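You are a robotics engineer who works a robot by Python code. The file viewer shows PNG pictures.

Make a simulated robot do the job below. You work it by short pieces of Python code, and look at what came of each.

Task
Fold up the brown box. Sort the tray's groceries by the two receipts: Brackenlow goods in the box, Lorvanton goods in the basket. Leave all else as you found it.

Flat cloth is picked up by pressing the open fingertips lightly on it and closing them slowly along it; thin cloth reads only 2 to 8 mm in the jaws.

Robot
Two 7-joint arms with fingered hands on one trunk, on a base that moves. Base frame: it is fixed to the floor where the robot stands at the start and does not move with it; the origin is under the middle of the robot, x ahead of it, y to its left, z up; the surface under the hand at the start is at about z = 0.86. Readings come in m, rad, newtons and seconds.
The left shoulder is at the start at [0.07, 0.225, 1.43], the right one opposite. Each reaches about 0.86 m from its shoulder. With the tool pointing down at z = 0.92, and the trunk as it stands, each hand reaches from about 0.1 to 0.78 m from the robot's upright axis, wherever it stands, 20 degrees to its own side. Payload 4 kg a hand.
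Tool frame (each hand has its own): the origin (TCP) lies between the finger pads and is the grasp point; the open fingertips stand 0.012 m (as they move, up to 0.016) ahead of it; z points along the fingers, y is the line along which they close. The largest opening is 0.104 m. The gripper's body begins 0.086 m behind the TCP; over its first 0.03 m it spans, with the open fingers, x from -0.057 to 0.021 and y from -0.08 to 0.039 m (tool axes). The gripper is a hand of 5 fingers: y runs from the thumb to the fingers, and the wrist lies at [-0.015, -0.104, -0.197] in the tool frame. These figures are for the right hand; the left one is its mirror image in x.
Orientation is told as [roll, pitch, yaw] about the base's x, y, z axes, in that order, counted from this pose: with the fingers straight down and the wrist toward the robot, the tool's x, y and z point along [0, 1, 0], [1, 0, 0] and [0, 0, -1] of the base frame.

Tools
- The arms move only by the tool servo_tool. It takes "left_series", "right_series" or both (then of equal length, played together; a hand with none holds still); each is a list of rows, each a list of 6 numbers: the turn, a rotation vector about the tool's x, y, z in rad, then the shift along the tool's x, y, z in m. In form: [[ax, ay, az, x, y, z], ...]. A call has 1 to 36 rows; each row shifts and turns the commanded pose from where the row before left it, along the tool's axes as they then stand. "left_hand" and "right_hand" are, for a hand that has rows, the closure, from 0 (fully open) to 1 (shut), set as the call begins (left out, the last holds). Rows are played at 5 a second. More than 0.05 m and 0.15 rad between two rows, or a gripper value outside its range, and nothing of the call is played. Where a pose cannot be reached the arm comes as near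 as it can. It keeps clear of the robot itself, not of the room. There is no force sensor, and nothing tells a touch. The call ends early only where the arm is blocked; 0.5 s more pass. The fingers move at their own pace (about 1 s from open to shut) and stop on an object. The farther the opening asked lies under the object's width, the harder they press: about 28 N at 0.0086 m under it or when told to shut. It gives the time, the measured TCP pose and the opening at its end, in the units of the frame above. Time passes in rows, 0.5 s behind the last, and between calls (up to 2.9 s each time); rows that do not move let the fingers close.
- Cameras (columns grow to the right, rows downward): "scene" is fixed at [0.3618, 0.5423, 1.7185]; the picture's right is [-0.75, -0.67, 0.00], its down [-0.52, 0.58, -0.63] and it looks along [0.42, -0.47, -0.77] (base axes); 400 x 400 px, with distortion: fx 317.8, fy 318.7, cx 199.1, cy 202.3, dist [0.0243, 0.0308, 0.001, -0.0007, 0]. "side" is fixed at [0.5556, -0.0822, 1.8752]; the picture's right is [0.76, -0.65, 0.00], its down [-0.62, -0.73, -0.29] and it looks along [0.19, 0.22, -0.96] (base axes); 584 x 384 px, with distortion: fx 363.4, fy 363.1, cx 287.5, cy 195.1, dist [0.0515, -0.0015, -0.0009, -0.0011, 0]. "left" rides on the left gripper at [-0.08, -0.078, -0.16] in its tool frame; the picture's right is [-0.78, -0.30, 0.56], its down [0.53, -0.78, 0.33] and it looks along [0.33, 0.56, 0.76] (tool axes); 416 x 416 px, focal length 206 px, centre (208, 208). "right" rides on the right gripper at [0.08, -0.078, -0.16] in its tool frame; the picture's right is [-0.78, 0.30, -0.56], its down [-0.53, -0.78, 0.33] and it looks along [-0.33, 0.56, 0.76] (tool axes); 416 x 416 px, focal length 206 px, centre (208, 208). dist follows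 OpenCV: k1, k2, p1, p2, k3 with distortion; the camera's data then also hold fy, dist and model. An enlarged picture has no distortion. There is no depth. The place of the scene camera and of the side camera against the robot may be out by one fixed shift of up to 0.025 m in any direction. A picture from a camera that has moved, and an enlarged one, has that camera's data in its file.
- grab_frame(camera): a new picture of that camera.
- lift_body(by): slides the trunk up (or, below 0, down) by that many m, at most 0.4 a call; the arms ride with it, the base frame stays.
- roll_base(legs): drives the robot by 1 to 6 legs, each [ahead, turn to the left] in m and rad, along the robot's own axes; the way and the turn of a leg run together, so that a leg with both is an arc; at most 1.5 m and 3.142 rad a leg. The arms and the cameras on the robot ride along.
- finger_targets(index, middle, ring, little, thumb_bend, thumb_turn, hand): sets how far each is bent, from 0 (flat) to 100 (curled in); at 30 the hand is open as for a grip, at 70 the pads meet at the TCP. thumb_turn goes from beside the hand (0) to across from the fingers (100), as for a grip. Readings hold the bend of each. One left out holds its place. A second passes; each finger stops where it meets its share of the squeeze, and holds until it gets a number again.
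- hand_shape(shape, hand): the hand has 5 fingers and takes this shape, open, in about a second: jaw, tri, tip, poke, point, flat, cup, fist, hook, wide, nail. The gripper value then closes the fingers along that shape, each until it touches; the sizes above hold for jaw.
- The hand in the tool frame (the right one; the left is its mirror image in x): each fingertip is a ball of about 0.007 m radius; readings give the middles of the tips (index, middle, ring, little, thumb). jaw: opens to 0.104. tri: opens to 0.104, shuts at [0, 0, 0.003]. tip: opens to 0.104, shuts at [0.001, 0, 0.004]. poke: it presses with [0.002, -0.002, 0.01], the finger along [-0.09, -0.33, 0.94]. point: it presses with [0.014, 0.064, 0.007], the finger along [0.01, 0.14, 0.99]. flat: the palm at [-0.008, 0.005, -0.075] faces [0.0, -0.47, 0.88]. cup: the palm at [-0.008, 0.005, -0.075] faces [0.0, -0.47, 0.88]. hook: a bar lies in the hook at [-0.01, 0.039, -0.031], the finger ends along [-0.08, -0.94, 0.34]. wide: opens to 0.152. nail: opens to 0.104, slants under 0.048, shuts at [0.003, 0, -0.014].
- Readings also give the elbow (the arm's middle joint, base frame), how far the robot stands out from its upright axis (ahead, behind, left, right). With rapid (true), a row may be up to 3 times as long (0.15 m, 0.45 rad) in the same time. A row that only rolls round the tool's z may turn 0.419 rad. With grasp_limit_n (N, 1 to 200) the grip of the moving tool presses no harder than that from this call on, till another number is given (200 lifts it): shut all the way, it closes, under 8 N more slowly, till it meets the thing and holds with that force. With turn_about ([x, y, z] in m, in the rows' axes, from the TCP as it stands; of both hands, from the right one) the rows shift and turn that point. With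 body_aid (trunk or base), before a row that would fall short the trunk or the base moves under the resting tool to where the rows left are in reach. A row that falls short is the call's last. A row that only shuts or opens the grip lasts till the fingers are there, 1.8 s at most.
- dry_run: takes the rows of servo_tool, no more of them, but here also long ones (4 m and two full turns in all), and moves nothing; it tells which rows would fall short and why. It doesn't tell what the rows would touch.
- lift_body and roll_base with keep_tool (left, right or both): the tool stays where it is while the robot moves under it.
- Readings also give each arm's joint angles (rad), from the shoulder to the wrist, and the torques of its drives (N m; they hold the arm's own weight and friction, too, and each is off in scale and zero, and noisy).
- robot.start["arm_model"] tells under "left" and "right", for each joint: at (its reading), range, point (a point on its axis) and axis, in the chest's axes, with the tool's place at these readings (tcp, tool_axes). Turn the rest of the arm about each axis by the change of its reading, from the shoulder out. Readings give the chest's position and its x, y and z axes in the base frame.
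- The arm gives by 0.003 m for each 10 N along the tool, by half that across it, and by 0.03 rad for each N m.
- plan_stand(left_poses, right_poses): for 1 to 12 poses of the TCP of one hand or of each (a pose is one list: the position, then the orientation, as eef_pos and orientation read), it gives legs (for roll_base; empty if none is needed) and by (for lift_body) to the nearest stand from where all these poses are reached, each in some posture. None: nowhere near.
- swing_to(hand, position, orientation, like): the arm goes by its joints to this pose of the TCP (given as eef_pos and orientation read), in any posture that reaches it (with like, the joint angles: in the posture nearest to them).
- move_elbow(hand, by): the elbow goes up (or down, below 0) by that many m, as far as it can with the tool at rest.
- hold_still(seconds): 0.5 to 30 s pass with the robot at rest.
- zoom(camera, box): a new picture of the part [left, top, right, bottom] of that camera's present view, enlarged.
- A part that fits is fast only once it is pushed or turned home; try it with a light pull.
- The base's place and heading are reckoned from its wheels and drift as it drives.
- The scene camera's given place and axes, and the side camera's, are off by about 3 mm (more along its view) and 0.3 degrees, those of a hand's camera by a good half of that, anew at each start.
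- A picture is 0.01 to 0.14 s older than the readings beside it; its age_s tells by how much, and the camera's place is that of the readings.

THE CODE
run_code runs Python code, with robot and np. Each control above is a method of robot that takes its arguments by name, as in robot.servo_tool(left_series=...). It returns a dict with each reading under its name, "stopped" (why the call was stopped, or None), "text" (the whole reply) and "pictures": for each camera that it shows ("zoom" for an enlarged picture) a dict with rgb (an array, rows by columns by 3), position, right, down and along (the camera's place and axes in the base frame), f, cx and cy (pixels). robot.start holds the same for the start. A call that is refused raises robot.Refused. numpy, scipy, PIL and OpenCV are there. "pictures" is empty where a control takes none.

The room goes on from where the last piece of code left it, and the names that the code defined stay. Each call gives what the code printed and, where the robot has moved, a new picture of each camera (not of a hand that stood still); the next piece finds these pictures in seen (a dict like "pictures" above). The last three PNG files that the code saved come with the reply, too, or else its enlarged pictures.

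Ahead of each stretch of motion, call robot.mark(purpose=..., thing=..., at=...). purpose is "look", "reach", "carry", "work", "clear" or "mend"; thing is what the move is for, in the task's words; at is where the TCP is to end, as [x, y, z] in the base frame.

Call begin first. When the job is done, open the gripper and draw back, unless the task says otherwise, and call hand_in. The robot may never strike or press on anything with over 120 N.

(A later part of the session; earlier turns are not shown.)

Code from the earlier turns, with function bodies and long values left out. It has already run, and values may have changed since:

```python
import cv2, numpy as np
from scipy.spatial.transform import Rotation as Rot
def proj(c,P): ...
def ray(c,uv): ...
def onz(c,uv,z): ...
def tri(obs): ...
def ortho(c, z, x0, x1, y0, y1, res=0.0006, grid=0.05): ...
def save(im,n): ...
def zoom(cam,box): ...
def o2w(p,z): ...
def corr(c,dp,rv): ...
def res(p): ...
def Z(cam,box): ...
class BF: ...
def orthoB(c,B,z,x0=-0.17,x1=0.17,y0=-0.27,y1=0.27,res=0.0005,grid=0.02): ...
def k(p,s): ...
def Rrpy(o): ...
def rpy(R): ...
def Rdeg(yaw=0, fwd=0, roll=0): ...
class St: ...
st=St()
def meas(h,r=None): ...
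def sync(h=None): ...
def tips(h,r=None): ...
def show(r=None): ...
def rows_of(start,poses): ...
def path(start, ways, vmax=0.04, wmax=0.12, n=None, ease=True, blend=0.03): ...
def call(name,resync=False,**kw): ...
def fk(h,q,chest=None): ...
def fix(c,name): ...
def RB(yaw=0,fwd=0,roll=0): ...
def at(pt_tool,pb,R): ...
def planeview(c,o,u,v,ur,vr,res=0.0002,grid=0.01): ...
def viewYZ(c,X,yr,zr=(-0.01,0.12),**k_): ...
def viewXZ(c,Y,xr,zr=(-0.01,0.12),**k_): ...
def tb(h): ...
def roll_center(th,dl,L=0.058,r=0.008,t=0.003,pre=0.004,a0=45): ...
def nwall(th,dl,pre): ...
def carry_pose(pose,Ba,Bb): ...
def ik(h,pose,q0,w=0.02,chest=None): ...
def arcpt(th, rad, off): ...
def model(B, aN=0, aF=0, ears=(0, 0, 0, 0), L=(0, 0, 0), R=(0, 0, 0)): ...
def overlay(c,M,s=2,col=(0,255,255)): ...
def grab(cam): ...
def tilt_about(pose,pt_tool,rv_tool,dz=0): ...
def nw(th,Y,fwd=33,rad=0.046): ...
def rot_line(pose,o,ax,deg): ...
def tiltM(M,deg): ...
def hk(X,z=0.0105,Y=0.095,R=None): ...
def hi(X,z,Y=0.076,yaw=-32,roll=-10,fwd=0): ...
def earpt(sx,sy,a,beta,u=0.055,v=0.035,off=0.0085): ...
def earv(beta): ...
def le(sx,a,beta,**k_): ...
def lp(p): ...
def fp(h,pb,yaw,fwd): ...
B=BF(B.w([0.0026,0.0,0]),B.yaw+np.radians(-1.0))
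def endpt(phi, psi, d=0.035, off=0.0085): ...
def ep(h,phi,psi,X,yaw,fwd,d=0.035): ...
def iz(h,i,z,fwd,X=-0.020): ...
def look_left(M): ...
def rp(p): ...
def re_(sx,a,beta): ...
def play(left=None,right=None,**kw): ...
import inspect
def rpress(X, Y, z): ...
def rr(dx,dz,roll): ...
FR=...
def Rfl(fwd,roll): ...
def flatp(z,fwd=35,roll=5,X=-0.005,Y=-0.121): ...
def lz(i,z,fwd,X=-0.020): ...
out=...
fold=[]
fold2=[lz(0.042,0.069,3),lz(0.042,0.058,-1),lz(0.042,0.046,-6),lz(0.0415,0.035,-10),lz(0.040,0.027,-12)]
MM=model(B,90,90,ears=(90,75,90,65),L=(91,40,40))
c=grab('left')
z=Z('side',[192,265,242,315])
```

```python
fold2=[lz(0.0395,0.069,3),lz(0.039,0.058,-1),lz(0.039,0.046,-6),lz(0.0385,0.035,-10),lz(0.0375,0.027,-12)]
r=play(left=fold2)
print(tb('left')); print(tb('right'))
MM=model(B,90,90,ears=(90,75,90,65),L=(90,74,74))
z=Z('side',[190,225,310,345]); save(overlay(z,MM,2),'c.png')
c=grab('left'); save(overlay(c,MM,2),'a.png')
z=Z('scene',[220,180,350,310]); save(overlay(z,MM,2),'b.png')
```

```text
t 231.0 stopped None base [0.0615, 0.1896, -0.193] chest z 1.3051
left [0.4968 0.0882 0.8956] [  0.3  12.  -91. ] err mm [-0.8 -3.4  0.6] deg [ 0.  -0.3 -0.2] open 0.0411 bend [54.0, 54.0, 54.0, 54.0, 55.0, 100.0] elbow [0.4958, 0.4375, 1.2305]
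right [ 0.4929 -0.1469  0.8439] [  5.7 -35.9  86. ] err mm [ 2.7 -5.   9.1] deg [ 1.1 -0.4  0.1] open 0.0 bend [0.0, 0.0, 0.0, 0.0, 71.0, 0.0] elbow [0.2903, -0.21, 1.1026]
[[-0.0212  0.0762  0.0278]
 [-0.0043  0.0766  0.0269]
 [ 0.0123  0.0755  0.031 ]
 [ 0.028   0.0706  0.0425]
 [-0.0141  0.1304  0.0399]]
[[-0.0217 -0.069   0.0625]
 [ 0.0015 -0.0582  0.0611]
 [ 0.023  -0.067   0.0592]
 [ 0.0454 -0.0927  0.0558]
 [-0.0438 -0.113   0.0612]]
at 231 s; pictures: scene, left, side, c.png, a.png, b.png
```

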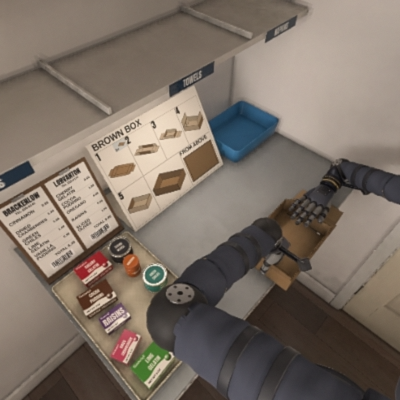

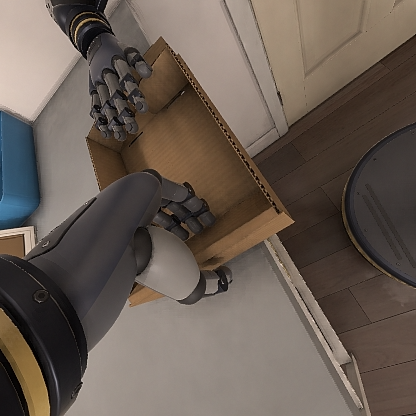

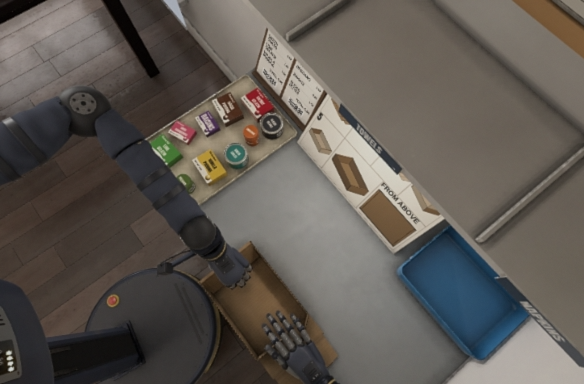

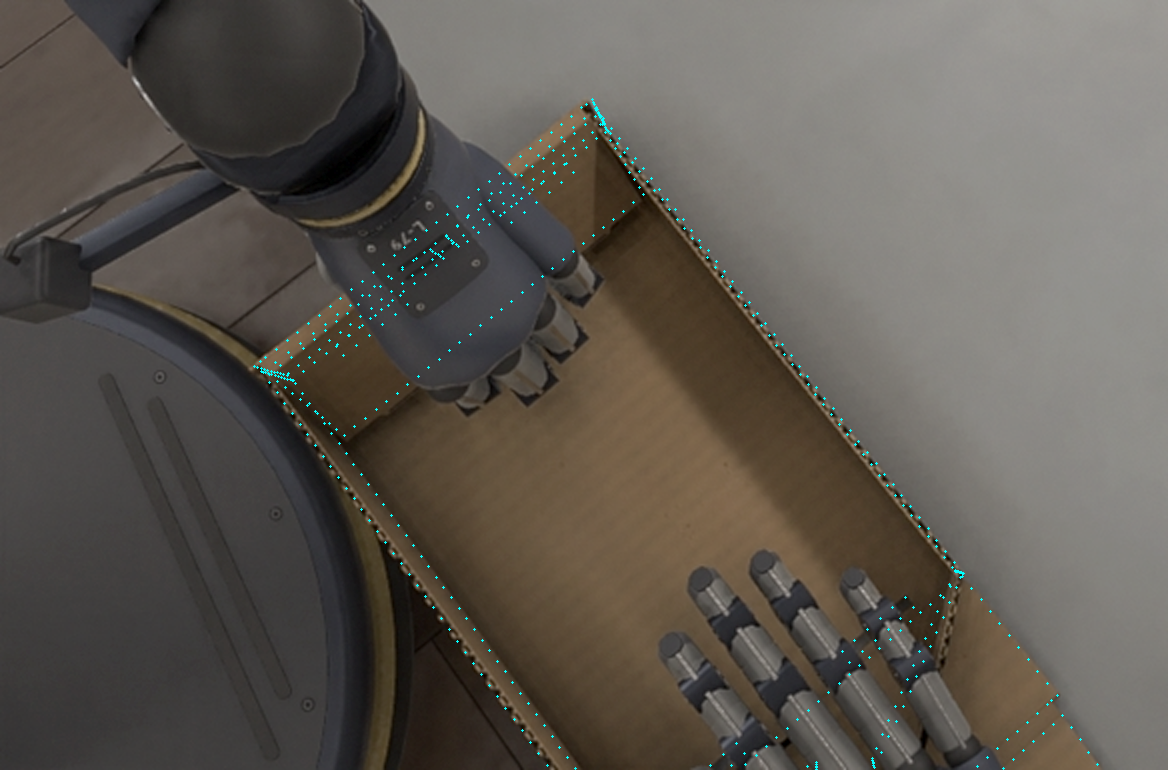

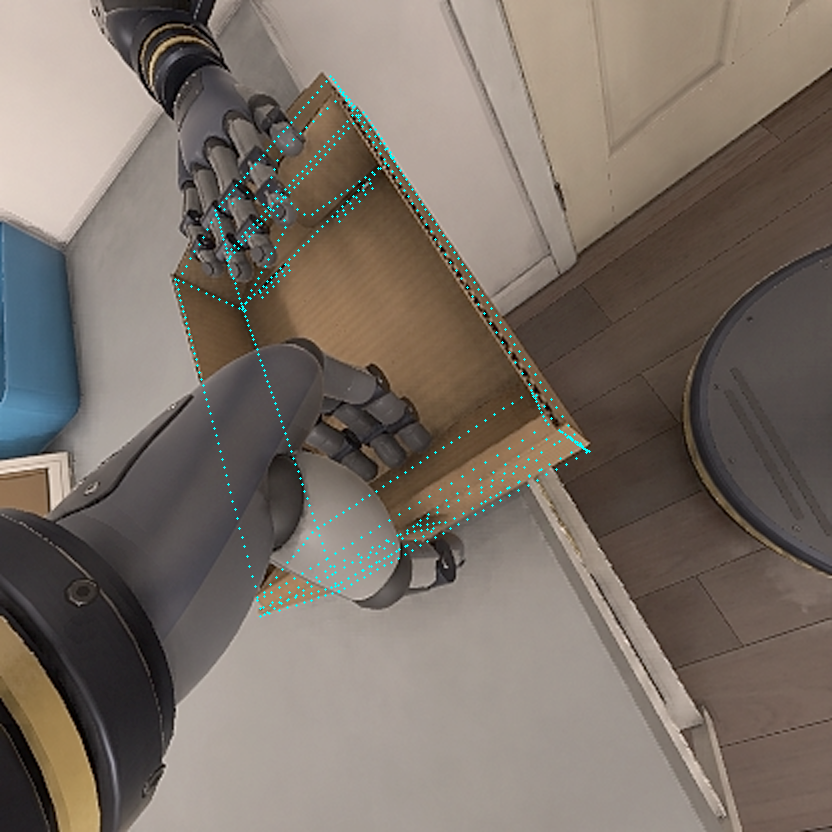

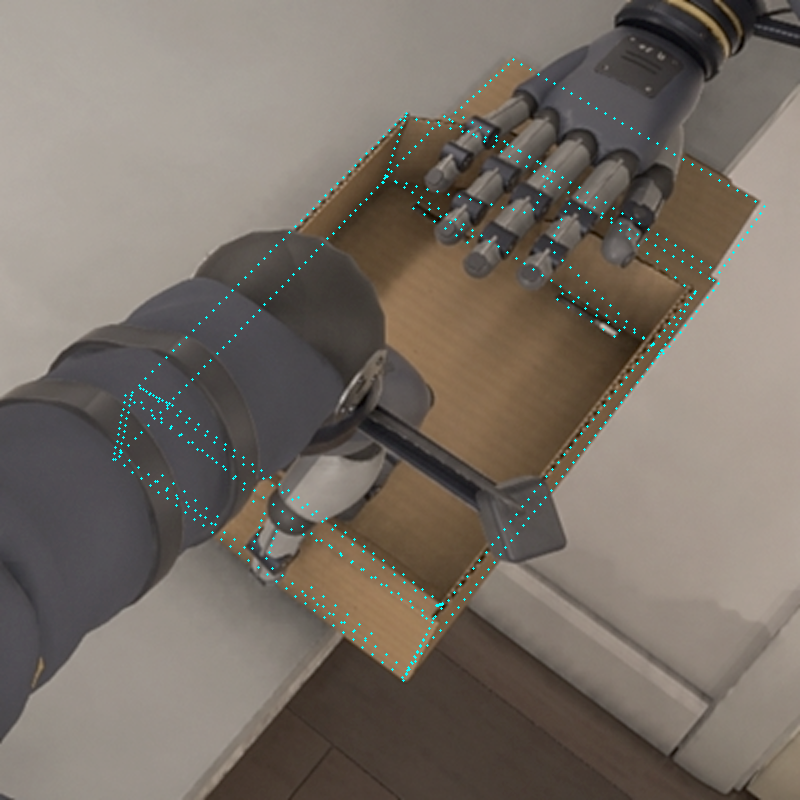

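```python
r=call('finger_targets',index=84,middle=84,ring=84,little=84,hand='left'); show()
print(r['text'][:400])
print(tb('left')); print(tb('right'))
MM=model(B,90,90,ears=(90,75,90,65),L=(90,90,90))
z=Z('side',[190,225,310,345]); save(overlay(z,MM,2),'c.png')
z=robot.zoom(camera='left',box=[170,150,320,300])['pictures']['zoom']; save(z['rgb'],'a.png')
z=Z('scene',[240,230,320,310]); save(overlay(z,MM,2),'b.png')
```

```text
t 232.5 stopped None base [0.0616, 0.1896, -0.195] chest z 1.305
left [0.4968 0.0854 0.8946] [  0.2  12.1 -91.3] err mm [-0.8 -6.2 -0.4] deg [ 0.1 -0.2 -0.6] open 0.0116 bend [76.0, 60.0, 77.0, 79.0, 58.0, 100.0] elbow [0.4941, 0.431, 1.2324]
right [ 0.4945 -0.1482  0.8449] [  5.9 -36.   85.9] err mm [ 4.3 -6.3 10.1] deg [ 1.2 -0.2  0.1] open 0.0 bend [0.0, 0.0, 0.0, 2.0, 72.0, 0.0] elbow [0.2937, -0.2098, 1.1051]
t: 232.5
left_eef_pos: [0.4968, 0.0854, 0.8946]
left_orientation: [0.004, 0.211, -1.594]
left_opening: 0.0116
left_shape: fingers
left_bend: [76.0, 60.0, 77.0, 79.0, 58.0, 100.0]
left_fingertips: [[-0.0071, -0.0038, -0.0059], [0.0107, 0.0176, 0.0065], [0.0263, -0.0061, -0.0131], [0.0357, -0.0093, -0.0253], [0.0007, -0.0275, 0.0025]]
left_joint angles: [1.354, 0.347, -1.908, 1.644, 1.33, -0.75, -0.
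[[-0.0219  0.1027  0.0421]
 [-0.0042  0.0842  0.0256]
 [ 0.0114  0.1031  0.0498]
 [ 0.0208  0.1036  0.0624]
 [-0.0139  0.1276  0.0389]]
[[-0.02   -0.0704  0.0636]
 [ 0.0033 -0.0596  0.0622]
 [ 0.0247 -0.0684  0.0602]
 [ 0.0467 -0.0943  0.0527]
 [-0.0425 -0.1146  0.0607]]
at 233 s; pictures: scene, left, side, c.png, a.png, b.png
```

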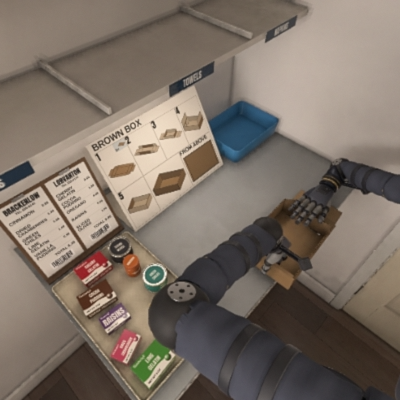

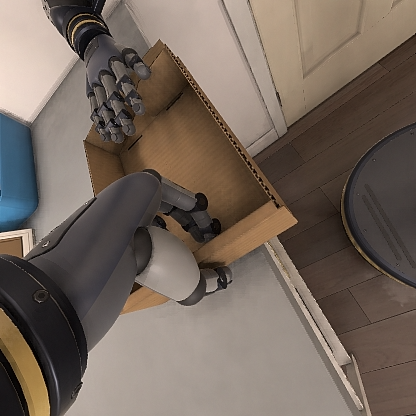

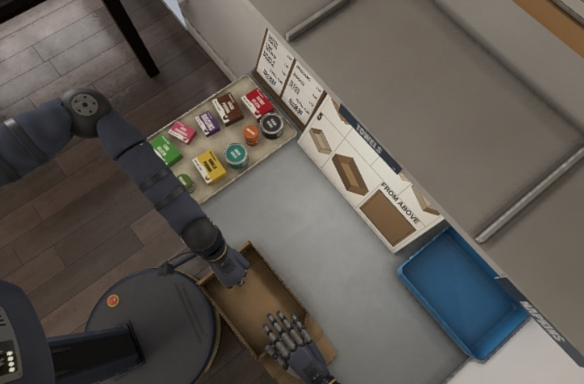

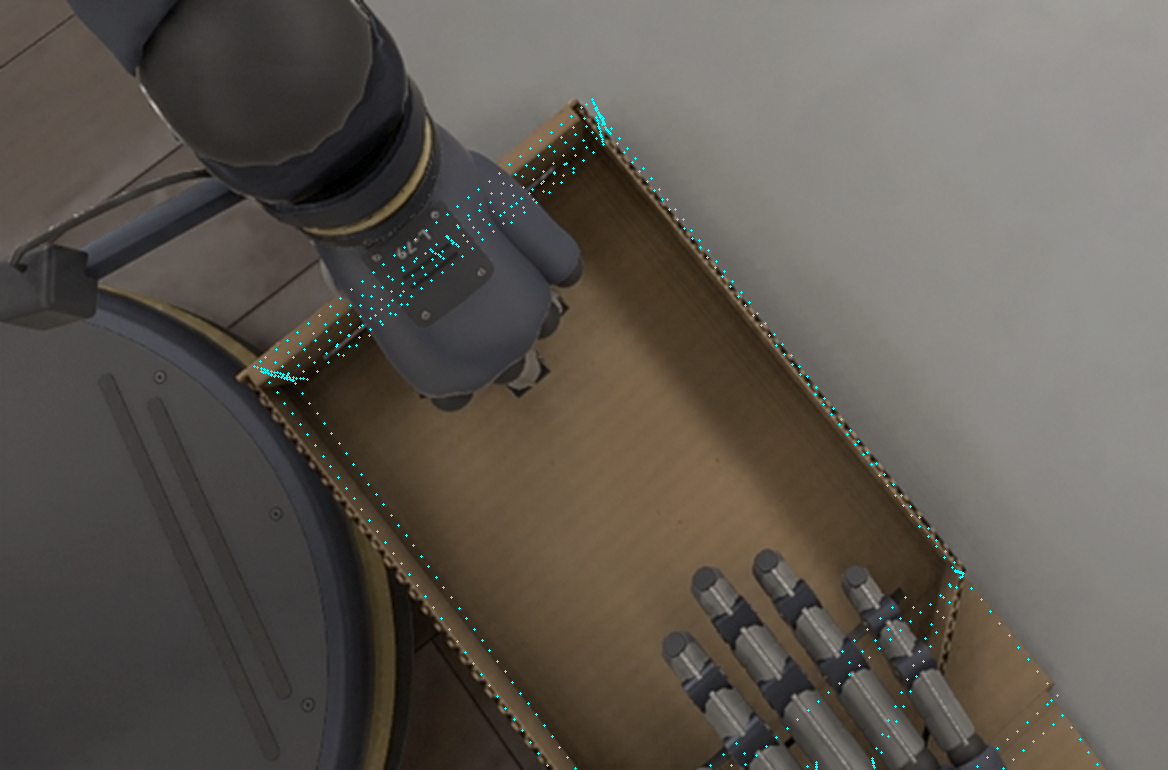

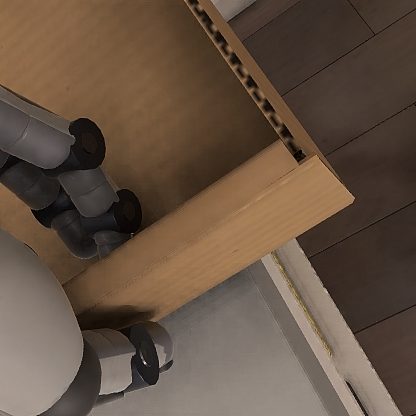

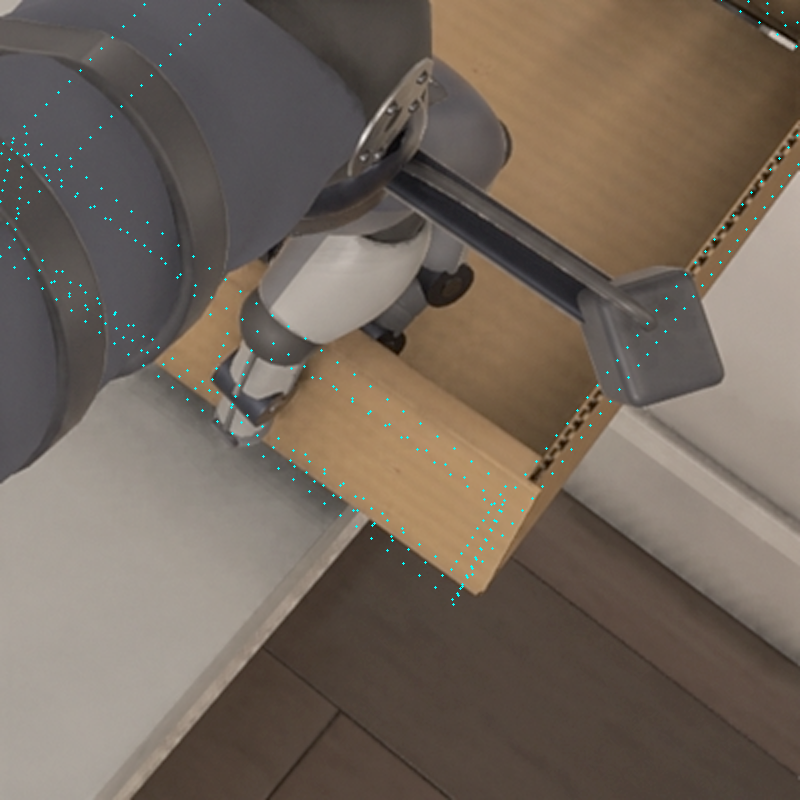

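```python
z=Z('side',[228,238,262,272]); save(z['rgb'],'a.png')
z=Z('side',[196,266,230,300]); save(z['rgb'],'b.png')
z=robot.zoom(camera='right',box=[130,70,280,220])['pictures']['zoom']; save(z['rgb'],'c.png')
```

```text
at 233 s; pictures: a.png, b.png, c.png
```

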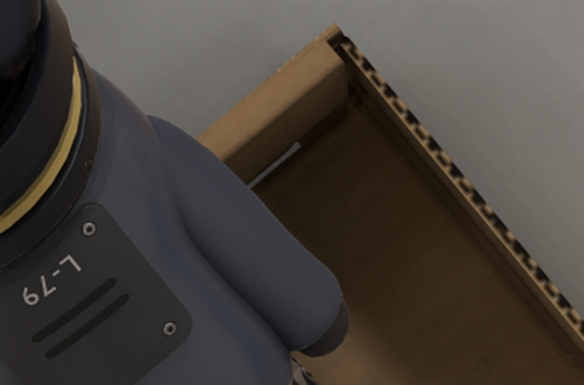

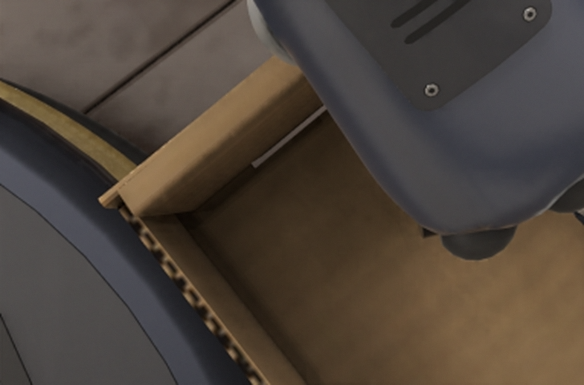

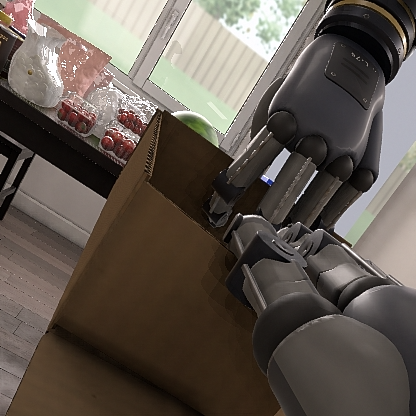

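```python
pc,Rc=st.cmd['left']
ps=[(pc+[0,0.000,-d],Rc) for d in(0.004,0.008,0.012,0.014)]
r=play(left=ps); print(r['text'][:200])
print(tb('left')); print(tb('right'),r['left_joint torques'])
z=Z('side',[228,238,262,272]); save(z['rgb'],'a.png')
z=Z('side',[196,266,230,300]); save(z['rgb'],'b.png')
z=robot.zoom(camera='left',box=[170,150,320,300])['pictures']['zoom']; save(z['rgb'],'c.png')
```

```text
t 234.0 stopped None base [0.0615, 0.1896, -0.193] chest z 1.3041
left [0.4964 0.0865 0.8818] [  0.3  12.  -91.2] err mm [-1.2 -5.1  0.8] deg [-0.  -0.3 -0.5] open 0.0101 bend [78.0, 65.0, 78.0, 82.0, 58.0, 100.0] elbow [0.4927, 0.4294, 1.2206]
right [ 0.4932 -0.1464  0.8451] [  6.  -35.8  86. ] err mm [ 3.  -4.5 10.3] deg [ 1.  -0.2  0.2] open 0.0 bend [0.0, 0.0, 0.0, 0.0, 71.0, 0.0] elbow [0.2944, -0.2111, 1.1053]
t: 234.0
left_eef_pos: [0.4964, 0.0865, 0.8818]
left_orientation: [0.006, 0.209, -1.592]
left_opening: 0.0101
left_shape: fingers
left_bend: [78.0, 65.0, 78.0, 82.0, 58.0, 100.0]
left_fingertips: [[-0
[[-0.0205  0.1063  0.0339]
 [-0.0042  0.0912  0.0149]
 [ 0.0097  0.1075  0.0406]
 [ 0.0199  0.1086  0.0563]
 [-0.0148  0.1295  0.025 ]]
[[-0.0213 -0.0683  0.0636]
 [ 0.0019 -0.0575  0.0621]
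 [ 0.0233 -0.0663  0.0601]
 [ 0.0458 -0.0916  0.0546]
 [-0.0448 -0.1126  0.0608]] [15.7, 3.53, 4.83, 0.5, -0.22, -1.14, -0.07]
at 234 s; pictures: scene, left, side, a.png, b.png, c.png
```

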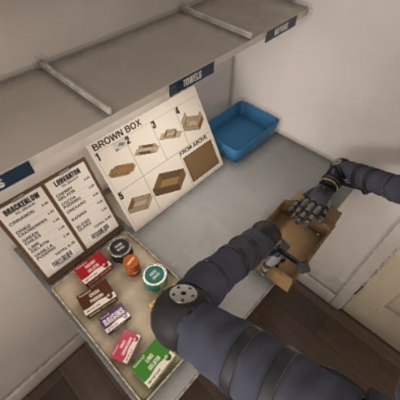

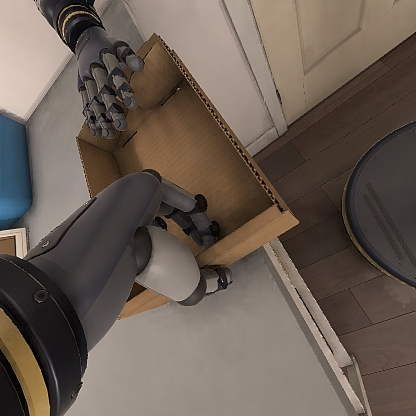

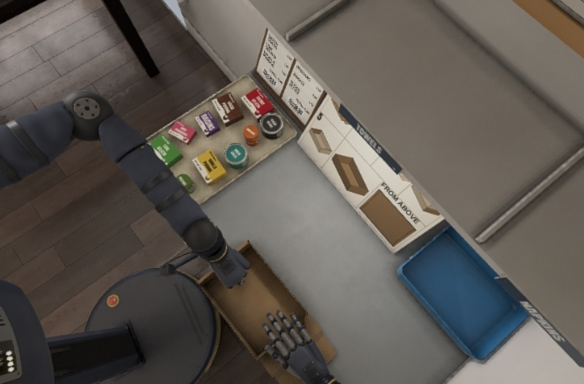

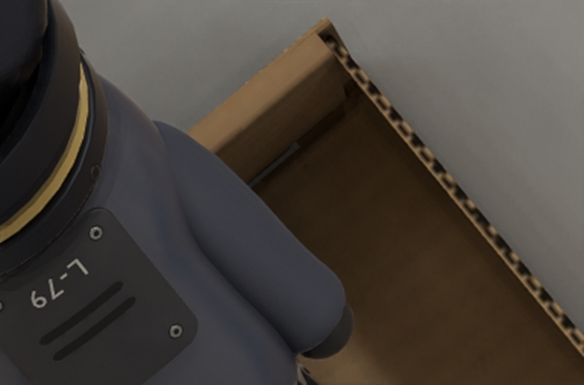

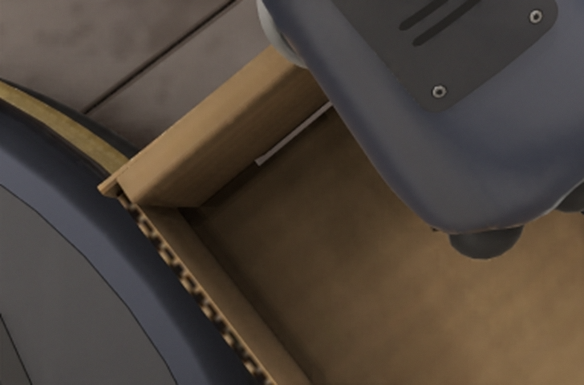

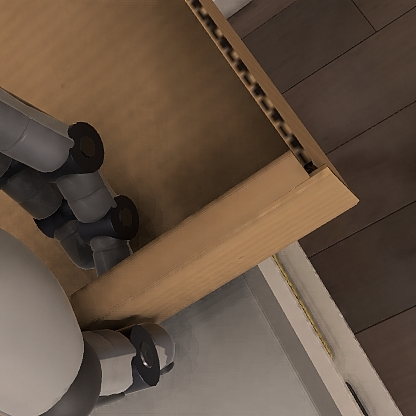

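```python
z=robot.zoom(camera='right',box=[165,90,235,160])['pictures']['zoom']
def big(im,s=2,g=0.7): return (255*(cv2.resize(im,None,fx=s,fy=s,interpolation=cv2.INTER_CUBIC)/255.)**g).astype(np.uint8)
save(big(z['rgb']),'a.png'); zr=z
z=robot.zoom(camera='left',box=[245,175,315,245])['pictures']['zoom']; save(big(z['rgb']),'b.png'); zl=z
z=Z('scene',[268,262,308,302]); save(big(z['rgb']),'c.png'); zs=z
print(B.b(zr['position']),B.b(zl['position']))
```

```text
[-0.0859 -0.2886  0.077 ] [-0.0957  0.1429  0.1952]
at 234 s; pictures: a.png, b.png, c.png
```

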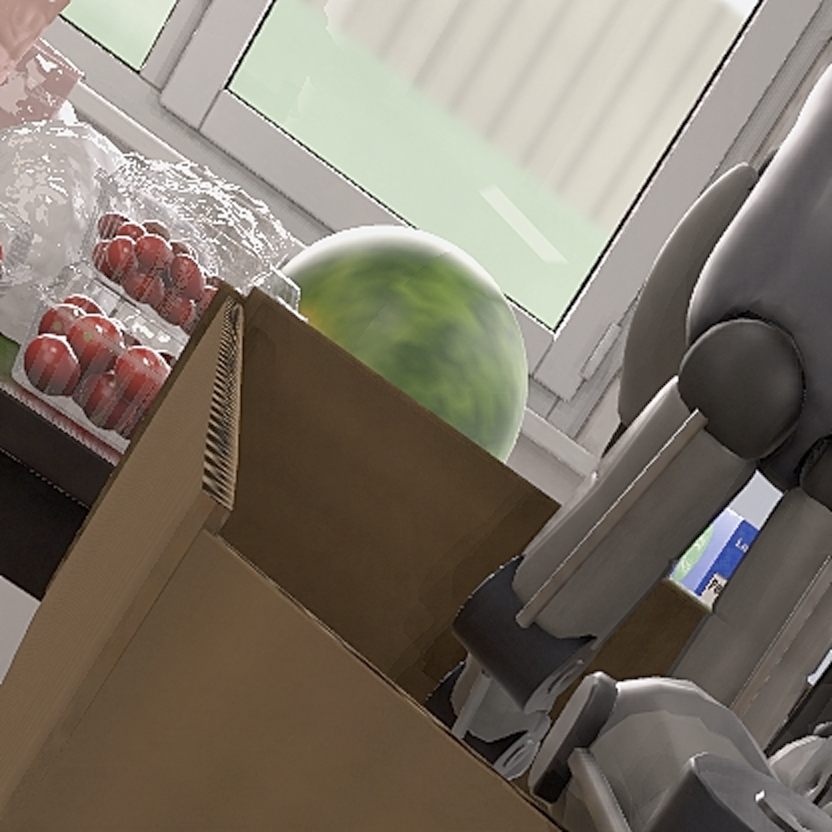

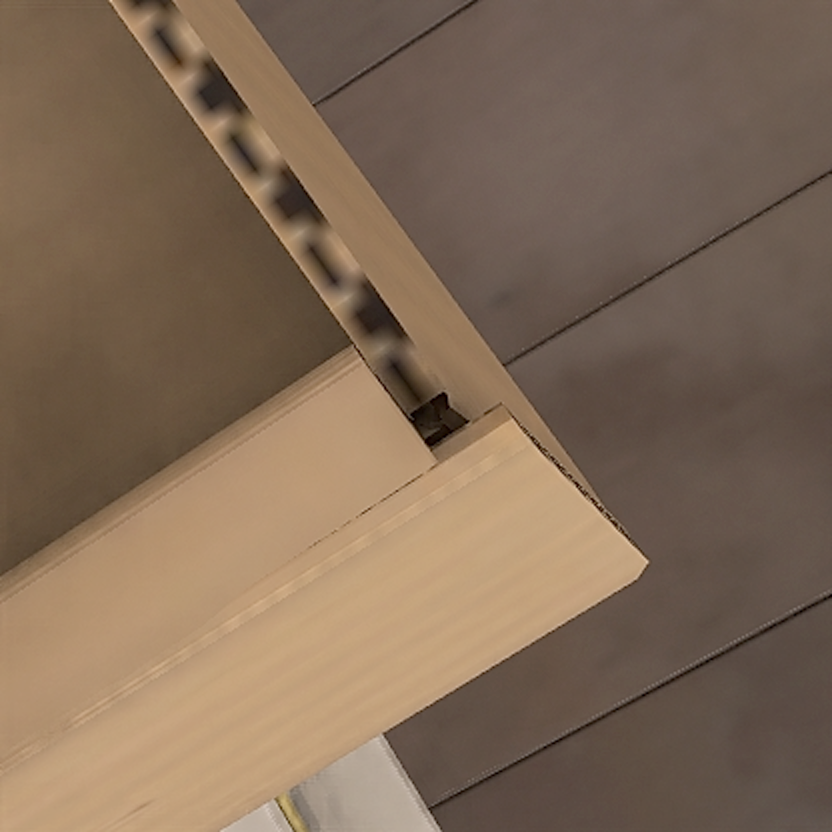

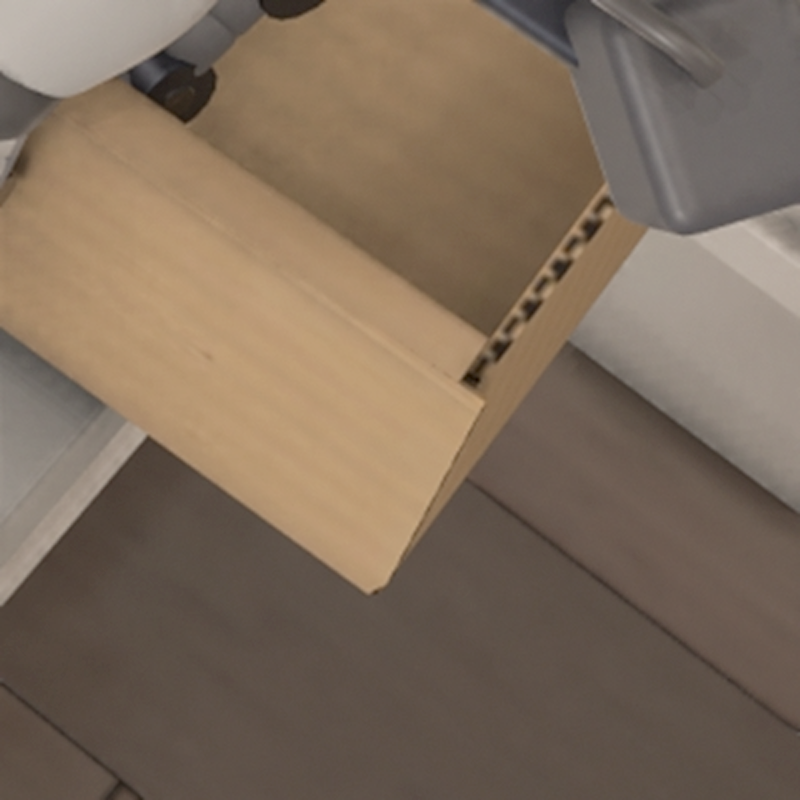

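```python
print([l for l in st.r['text'].split('\n') if not l.startswith(('left_','right_','chest'))])
def ftip(X,Y,z,fwd,roll=0,yaw=90):  # middle fingertip of the flat right hand
    R_=B.R@Rot.from_euler('y',roll,degrees=True).as_matrix()@Rdeg(yaw,fwd); return at(FR[1],[X,Y,z],R_)
ps=path(st.cmd['right'],[ftip(0.0,-0.066,0.080,28,3),ftip(0.0,-0.125,0.088,14,0)],vmax=0.03,blend=0.015)
q,e=ik('right',ps[-1],st.r['right_joint angles']); print(np.round(q,2),e,np.round(fk('right',q)[2][[3,5]],3))
robot.mark(purpose='clear',thing='brown box, right ears',at=[float(x) for x in ps[-1][0]])
r=play(right=ps)
c=grab('right'); u=proj(c,B.w([-0.03,0.11,0.02]))[0]; print(u,B.b(c['position']))
z=robot.zoom(camera='right',box=[int(u[0]-40),int(u[1]-40),int(u[0]+40),int(u[1]+40)])['pictures']['zoom']; save(big(z['rgb'],2,0.55),'a.png')
z=Z('side',[190,225,350,384]); save(overlay(z,model(B,90,90,ears=(90,75,90,65),L=(90,90,90)),2),'c.png')
```

```text
['t: 234.0', "left joints allow a turn about the tool's z of: [2.094, -3.142]", 'trunk travel left (down, up): [-0.8, 0.14]', 'robot x, y, heading: [0.0615, 0.1896, -0.193]', 'stands out: [0.606, 0.27, 0.389, 0.493]']
[ 0.7   0.7  -0.51  0.89  1.7  -1.73 -1.85] 0.00046434339924281625 [[ 0.222 -0.278  1.118]
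 [ 0.509 -0.387  1.069]]
t 235.7 stopped None base [0.0615, 0.1896, -0.193] chest z 1.3034
left [0.4978 0.0893 0.8804] [ -0.1  12.1 -90.9] err mm [ 0.2 -2.3 -0.6] deg [ 0.1  0.1 -0.1] open 0.0114 bend [79.0, 70.0, 80.0, 85.0, 56.0, 100.0] elbow [0.4909, 0.4334, 1.2199]
right [ 0.4983 -0.2411  0.9031] [  0.1 -14.4  89.1] err mm [ 2.2 -3.7  0. ] deg [ 0.4  0.1 -0.1] open 0.0 bend [0.0, 0.0, 0.0, 1.0, 70.0, 0.0] elbow [0.2264, -0.2784, 1.1202]
[213.5998 120.9138] [-0.0886 -0.3416  0.1807]
at 236 s; pictures: scene, right, side, a.png, c.png
```

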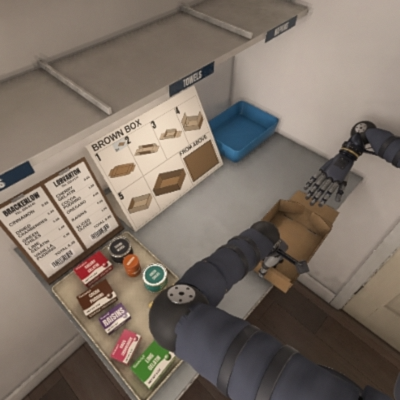

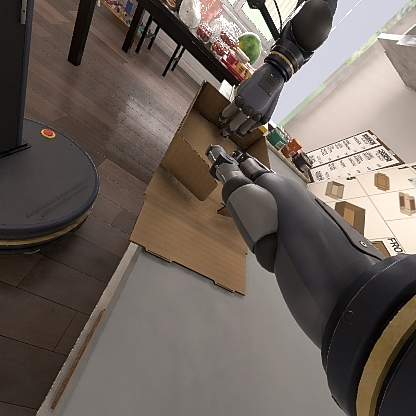

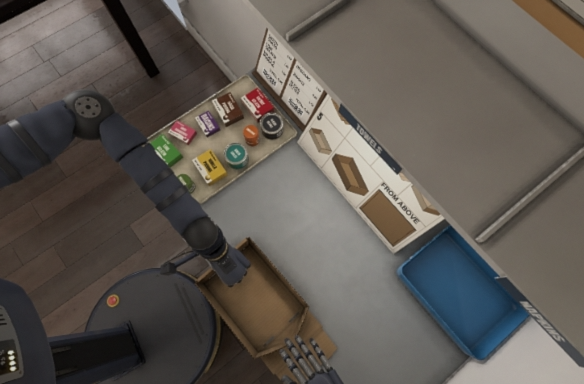

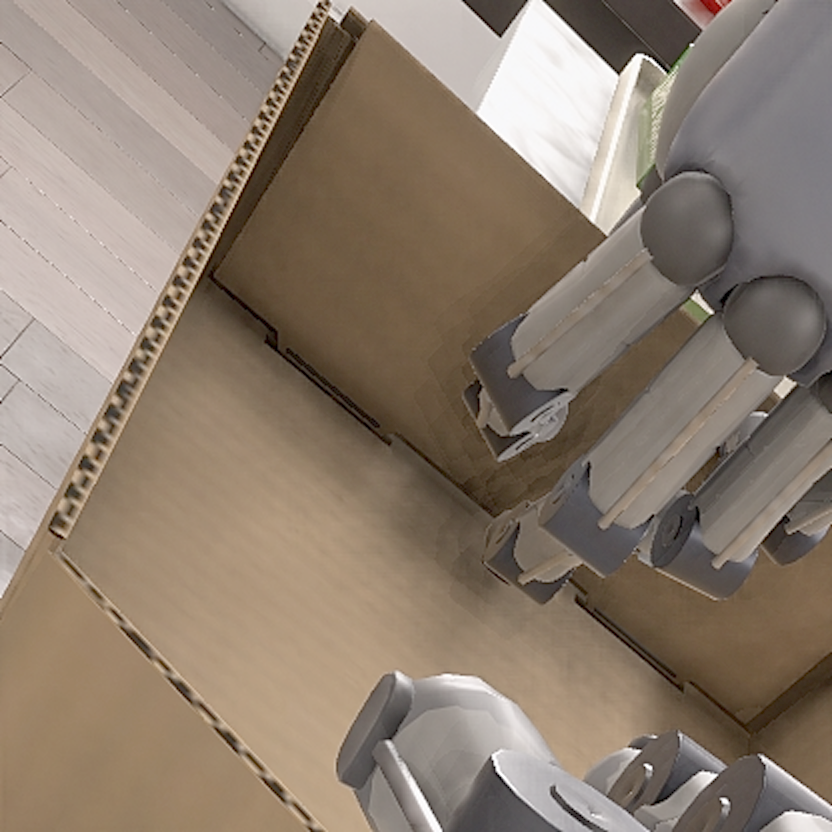

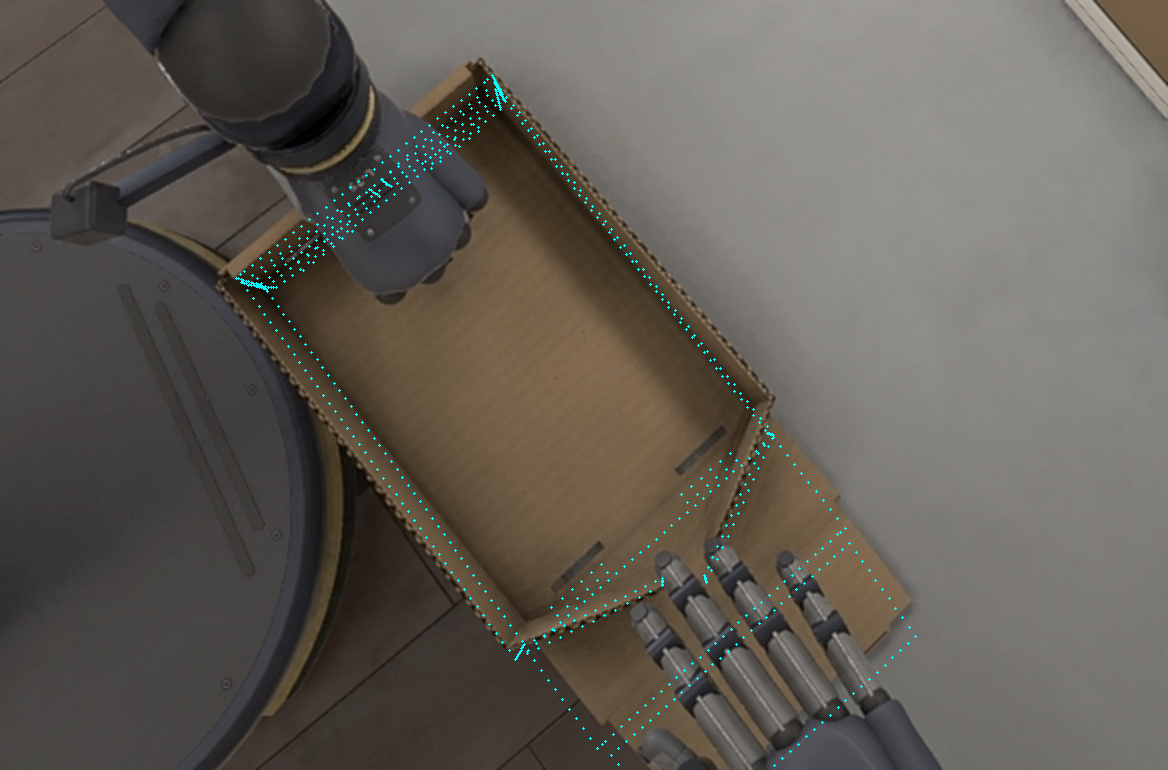

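```python
z=Z('side',[190,225,350,384])
pts=[onz(z,(np.array(u)+0.5)/2-0.5,0.862) for u in[(555,587),(601,545),(677,471),(724,429)]]
print(np.round([B.b(p) for p in pts],4))
def refit(pw,pb):
    pw=np.array(pw)[:,:2]; pb=np.array(pb)[:,:2]; a=pb-pb.mean(0); b=pw-pw.mean(0)
    th=np.arctan2((a[:,0]*b[:,1]-a[:,1]*b[:,0]).sum(),(a*b).sum()); Q=np.array([[np.cos(th),-np.sin(th)],[np.sin(th),np.cos(th)]])
    c_=pw.mean(0)-Q@pb.mean(0); print('res mm',np.round((pb@Q.T+c_-pw)*1000,1).tolist(),'c',np.round(c_,4),'yaw',round(np.degrees(th),2))
    return c_,np.degrees(th)
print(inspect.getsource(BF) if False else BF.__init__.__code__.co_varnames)
pl=[onz(z,(np.array(u)+0.5)/2-0.5,0.859+0.061) for u in[(221,273),(470,61)]]
c_,th=refit(pts+pl,[[-.060,-.1125],[-.027,-.1125],[.027,-.1125],[.060,-.1125],[-.083,.120],[.083,.120]])
print(B.c)
```

```text
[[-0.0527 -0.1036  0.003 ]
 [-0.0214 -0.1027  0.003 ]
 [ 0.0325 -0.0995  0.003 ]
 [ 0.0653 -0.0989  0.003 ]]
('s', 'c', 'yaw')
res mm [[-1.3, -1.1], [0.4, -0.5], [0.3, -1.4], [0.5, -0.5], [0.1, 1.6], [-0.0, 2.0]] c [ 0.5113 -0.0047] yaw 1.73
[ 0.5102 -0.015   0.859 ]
at 236 s; pictures: 343_zoom.png
```

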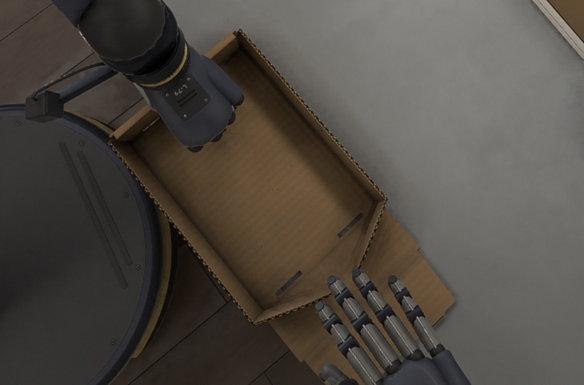

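```python
import copy
def setB(c_,th):
    global B
    B=copy.copy(B); B.c=np.array([c_[0],c_[1],0.859]); B.R=Rot.from_euler('z',th,degrees=True).as_matrix()
    if hasattr(B,'yaw'): B.yaw=th
setB([0.5113,-0.0040],1.7); print(B.w([0,0,0]),B.b(B.w([0.01,0.02,0.03])),vars(B).keys())
print(tb('left')); print(tb('right'))
MM=model(B,84,84,ears=(90,70,90,60),L=(90,70,110))
z=Z('side',[190,225,350,384]); save(overlay(z,MM,2),'c.png')
c=grab('right'); save(overlay(c,MM,2),'a.png')
tk=path(st.cmd['right'],[ftip(0.005,-0.168,0.070,-3),ftip(0.005,-0.170,0.032,-15),ftip(0.005,-0.086,0.030,-15)],vmax=0.035,wmax=0.14,blend=0.012)
for ps_ in tk:
    q,e=ik('right',ps_,st.r['right_joint angles']); print(np.round(B.b(ps_[0]+ps_[1]@FR[1]),3),np.round(fk('right',q)[2][5],3))
play(right=tk,dry=True)
```

```text
Traceback (most recent call last):
  File "code107", line 6, in <module>
    setB([0.5113,-0.0040],1.7); print(B.w([0,0,0]),B.b(B.w([0.01,0.02,0.03])),vars(B).keys())
    ~~~~^^^^^^^^^^^^^^^^^^^^^^
  File "code107", line 4, in setB
    B=copy.copy(B); B.c=np.array([c_[0],c_[1],0.859]); B.R=Rot.from_euler('z',th,degrees=True).as_matrix()
                                                       ^^^
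AttributeError: property 'R' of 'BF' object has no setter
at 236 s; pictures: none, as the robot has not moved
```

```python
print(vars(B))
_deg=abs(vars(B)['yaw']+0.8)<1e-6
def setB(c_,th):
    global B
    B=copy.copy(B); B.c=np.array([c_[0],c_[1],0.859]); B.yaw=th if _deg else np.radians(th)
setB([0.5113,-0.0040],1.7); print(B.R,B.b(B.w([0.01,0.02,0.03])))
print(tb('left')); print(tb('right'))
MM=model(B,84,84,ears=(90,70,90,60),L=(90,70,110))
z=Z('side',[190,225,350,384]); save(overlay(z,MM,2),'c.png')
c=grab('right'); save(overlay(c,MM,2),'a.png')
tk=path(st.cmd['right'],[ftip(0.005,-0.168,0.070,-3),ftip(0.005,-0.170,0.032,-15),ftip(0.005,-0.086,0.030,-15)],vmax=0.035,wmax=0.14,blend=0.012)
for ps_ in tk:
    q,e=ik('right',ps_,st.r['right_joint angles']); print(np.round(B.b(ps_[0]+ps_[1]@FR[1]),3),np.round(fk('right',q)[2][5],3))
play(right=tk,dry=True)
```

```text
{'c': array([ 0.5113, -0.004 ,  0.859 ]), 'yaw': np.float64(-0.013962634015954638)}
[[ 0.9996 -0.0297  0.    ]
 [ 0.0297  0.9996  0.    ]
 [ 0.      0.      1.    ]] [0.01 0.02 0.03]
[[-0.0132  0.1016  0.0362]
 [-0.0001  0.0909  0.0167]
 [ 0.0123  0.1016  0.0433]
 [ 0.0265  0.1024  0.0595]
 [-0.0098  0.1254  0.0252]]
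[[-0.0283 -0.1491  0.0922]
 [-0.0046 -0.14    0.0887]
 [ 0.0165 -0.1493  0.0918]
 [ 0.0378 -0.175   0.0972]
 [-0.0581 -0.1908  0.1037]]
[-0.004 -0.143  0.084] [ 0.514 -0.384  1.082]
[ 0.001 -0.156  0.076] [ 0.524 -0.378  1.103]
[ 0.005 -0.168  0.065] [ 0.531 -0.367  1.118]
[ 0.005 -0.169  0.042] [ 0.53  -0.342  1.118]
[ 0.005 -0.152  0.032] [ 0.529 -0.312  1.117]
[ 0.005 -0.121  0.031] [ 0.529 -0.281  1.116]
[ 0.005 -0.097  0.03 ] [ 0.528 -0.257  1.116]
[ 0.005 -0.086  0.03 ] [ 0.528 -0.246  1.115]
every row is in reach
right fingertips at the last pose, as now bent (base frame): [[0.496, -0.099, 0.898], [0.518, -0.091, 0.89], [0.541, -0.097, 0.897], [0.563, -0.116, 0.914], [0.469, -0.133, 0.93]]
at 236 s; pictures: scene, side, c.png, a.png
```

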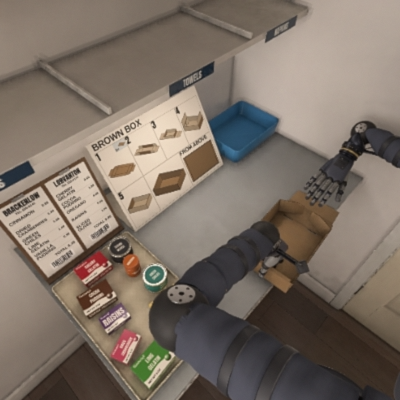

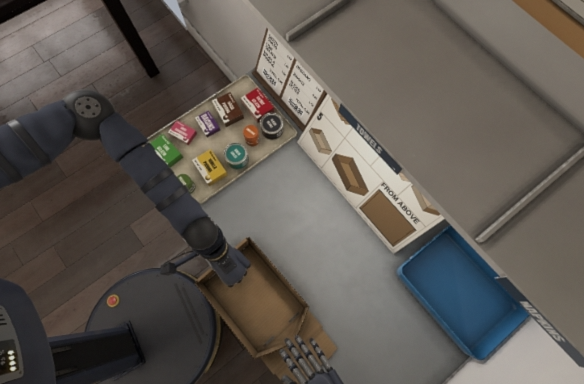

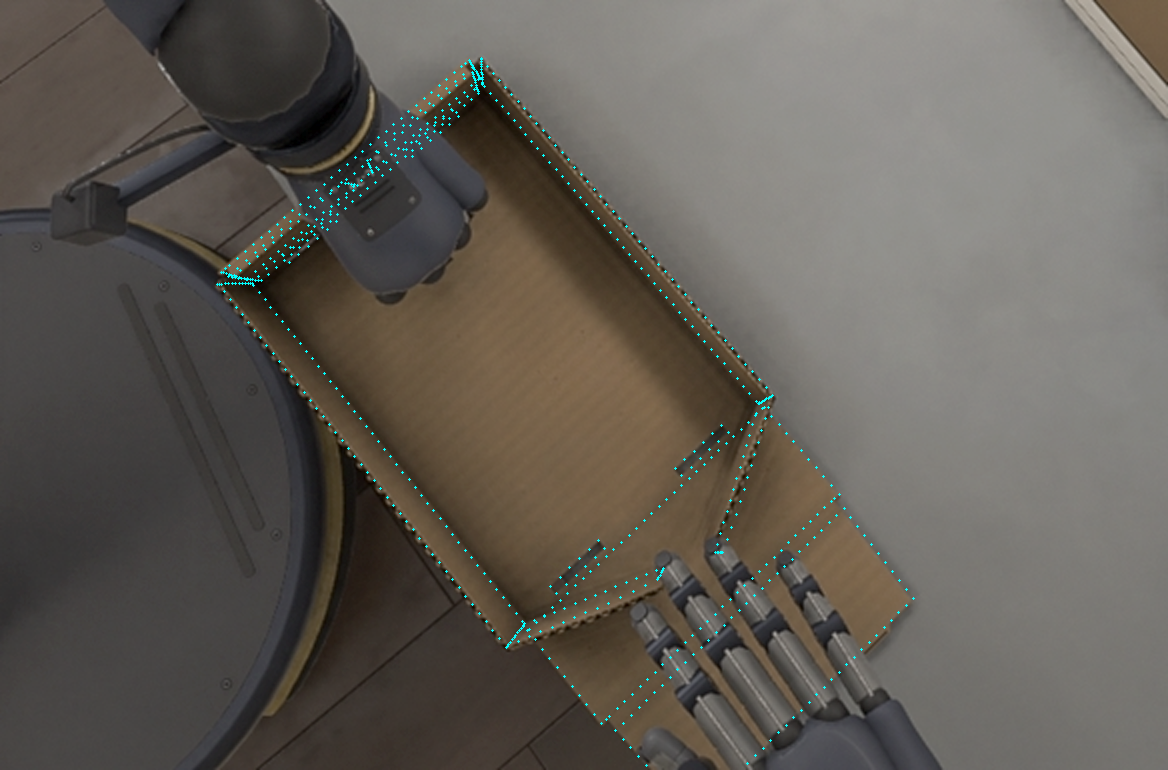

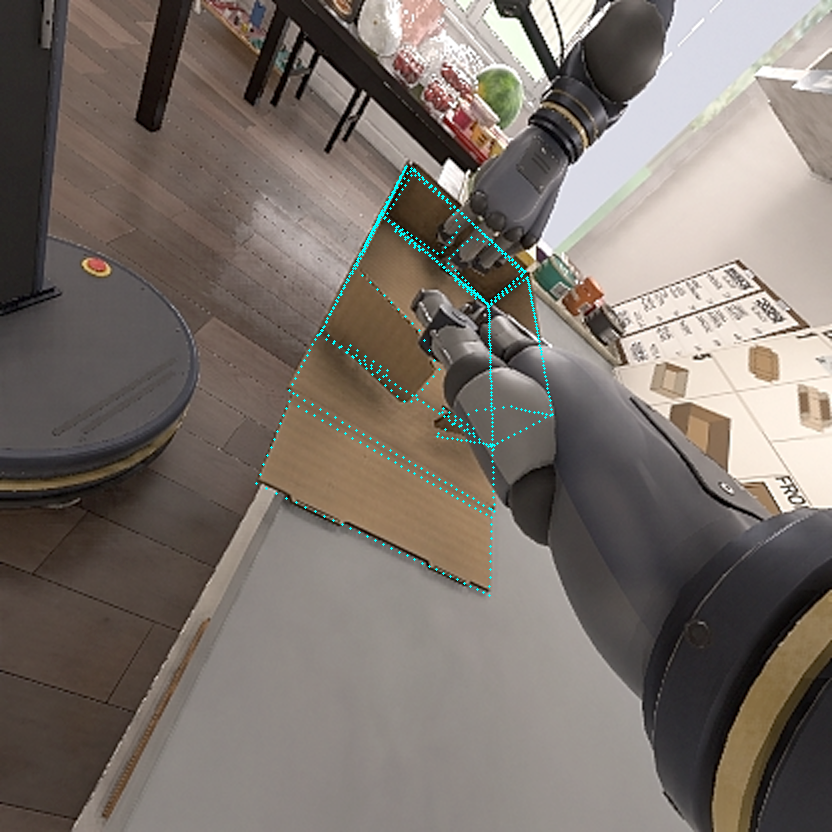

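```python
tk=path(st.cmd['right'],[ftip(0.007,-0.172,0.068,-8),ftip(0.007,-0.174,0.027,-26),ftip(0.001,-0.130,0.025,-27),ftip(0.001,-0.084,0.025,-27)],vmax=0.035,wmax=0.13,blend=0.010)
for ps_ in tk: print(np.round(B.b(ps_[0]+ps_[1]@FR[1]),3))
robot.mark(purpose='work',thing='brown box, right ears',at=[float(x) for x in tk[-1][0]])
r=play(right=tk)
print(tb('right'))
MM=model(B,84,84,ears=(90,110,90,110),L=(90,70,110))
z=Z('side',[190,225,350,384]); save(overlay(z,MM,2),'c.png')
```

```text
[-0.004 -0.141  0.085]
[-0.    -0.151  0.079]
[ 0.004 -0.163  0.072]
[ 0.007 -0.172  0.063]
[ 0.007 -0.172  0.047]
[ 0.007 -0.173  0.031]
[ 0.004 -0.151  0.026]
[ 0.001 -0.119  0.025]
[ 0.001 -0.095  0.025]
[ 0.001 -0.084  0.025]
t 238.9 stopped None base [0.0615, 0.1896, -0.193] chest z 1.3034
left [0.4976 0.0893 0.8803] [ -0.1  12.  -90.9] err mm [-0.  -2.3 -0.7] deg [-0.   0.1 -0.1] open 0.0118 bend [80.0, 70.0, 82.0, 85.0, 55.0, 100.0] elbow [0.4909, 0.4334, 1.2199]
right [ 0.5079 -0.1937  0.9154] [ 0.2 26.8 91.5] err mm [ 1.1 -3.   0.5] deg [ 0.2  0.2 -0.3] open 0.0 bend [0.0, 0.0, 0.0, 1.0, 70.0, 0.0] elbow [0.2233, -0.281, 1.1187]
[[-0.0208 -0.0919  0.0351]
 [ 0.0009 -0.0844  0.0265]
 [ 0.0237 -0.0927  0.0334]
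 [ 0.0463 -0.1065  0.0539]
 [-0.0488 -0.1169  0.0723]]
at 239 s; pictures: scene, right, side, c.png
```

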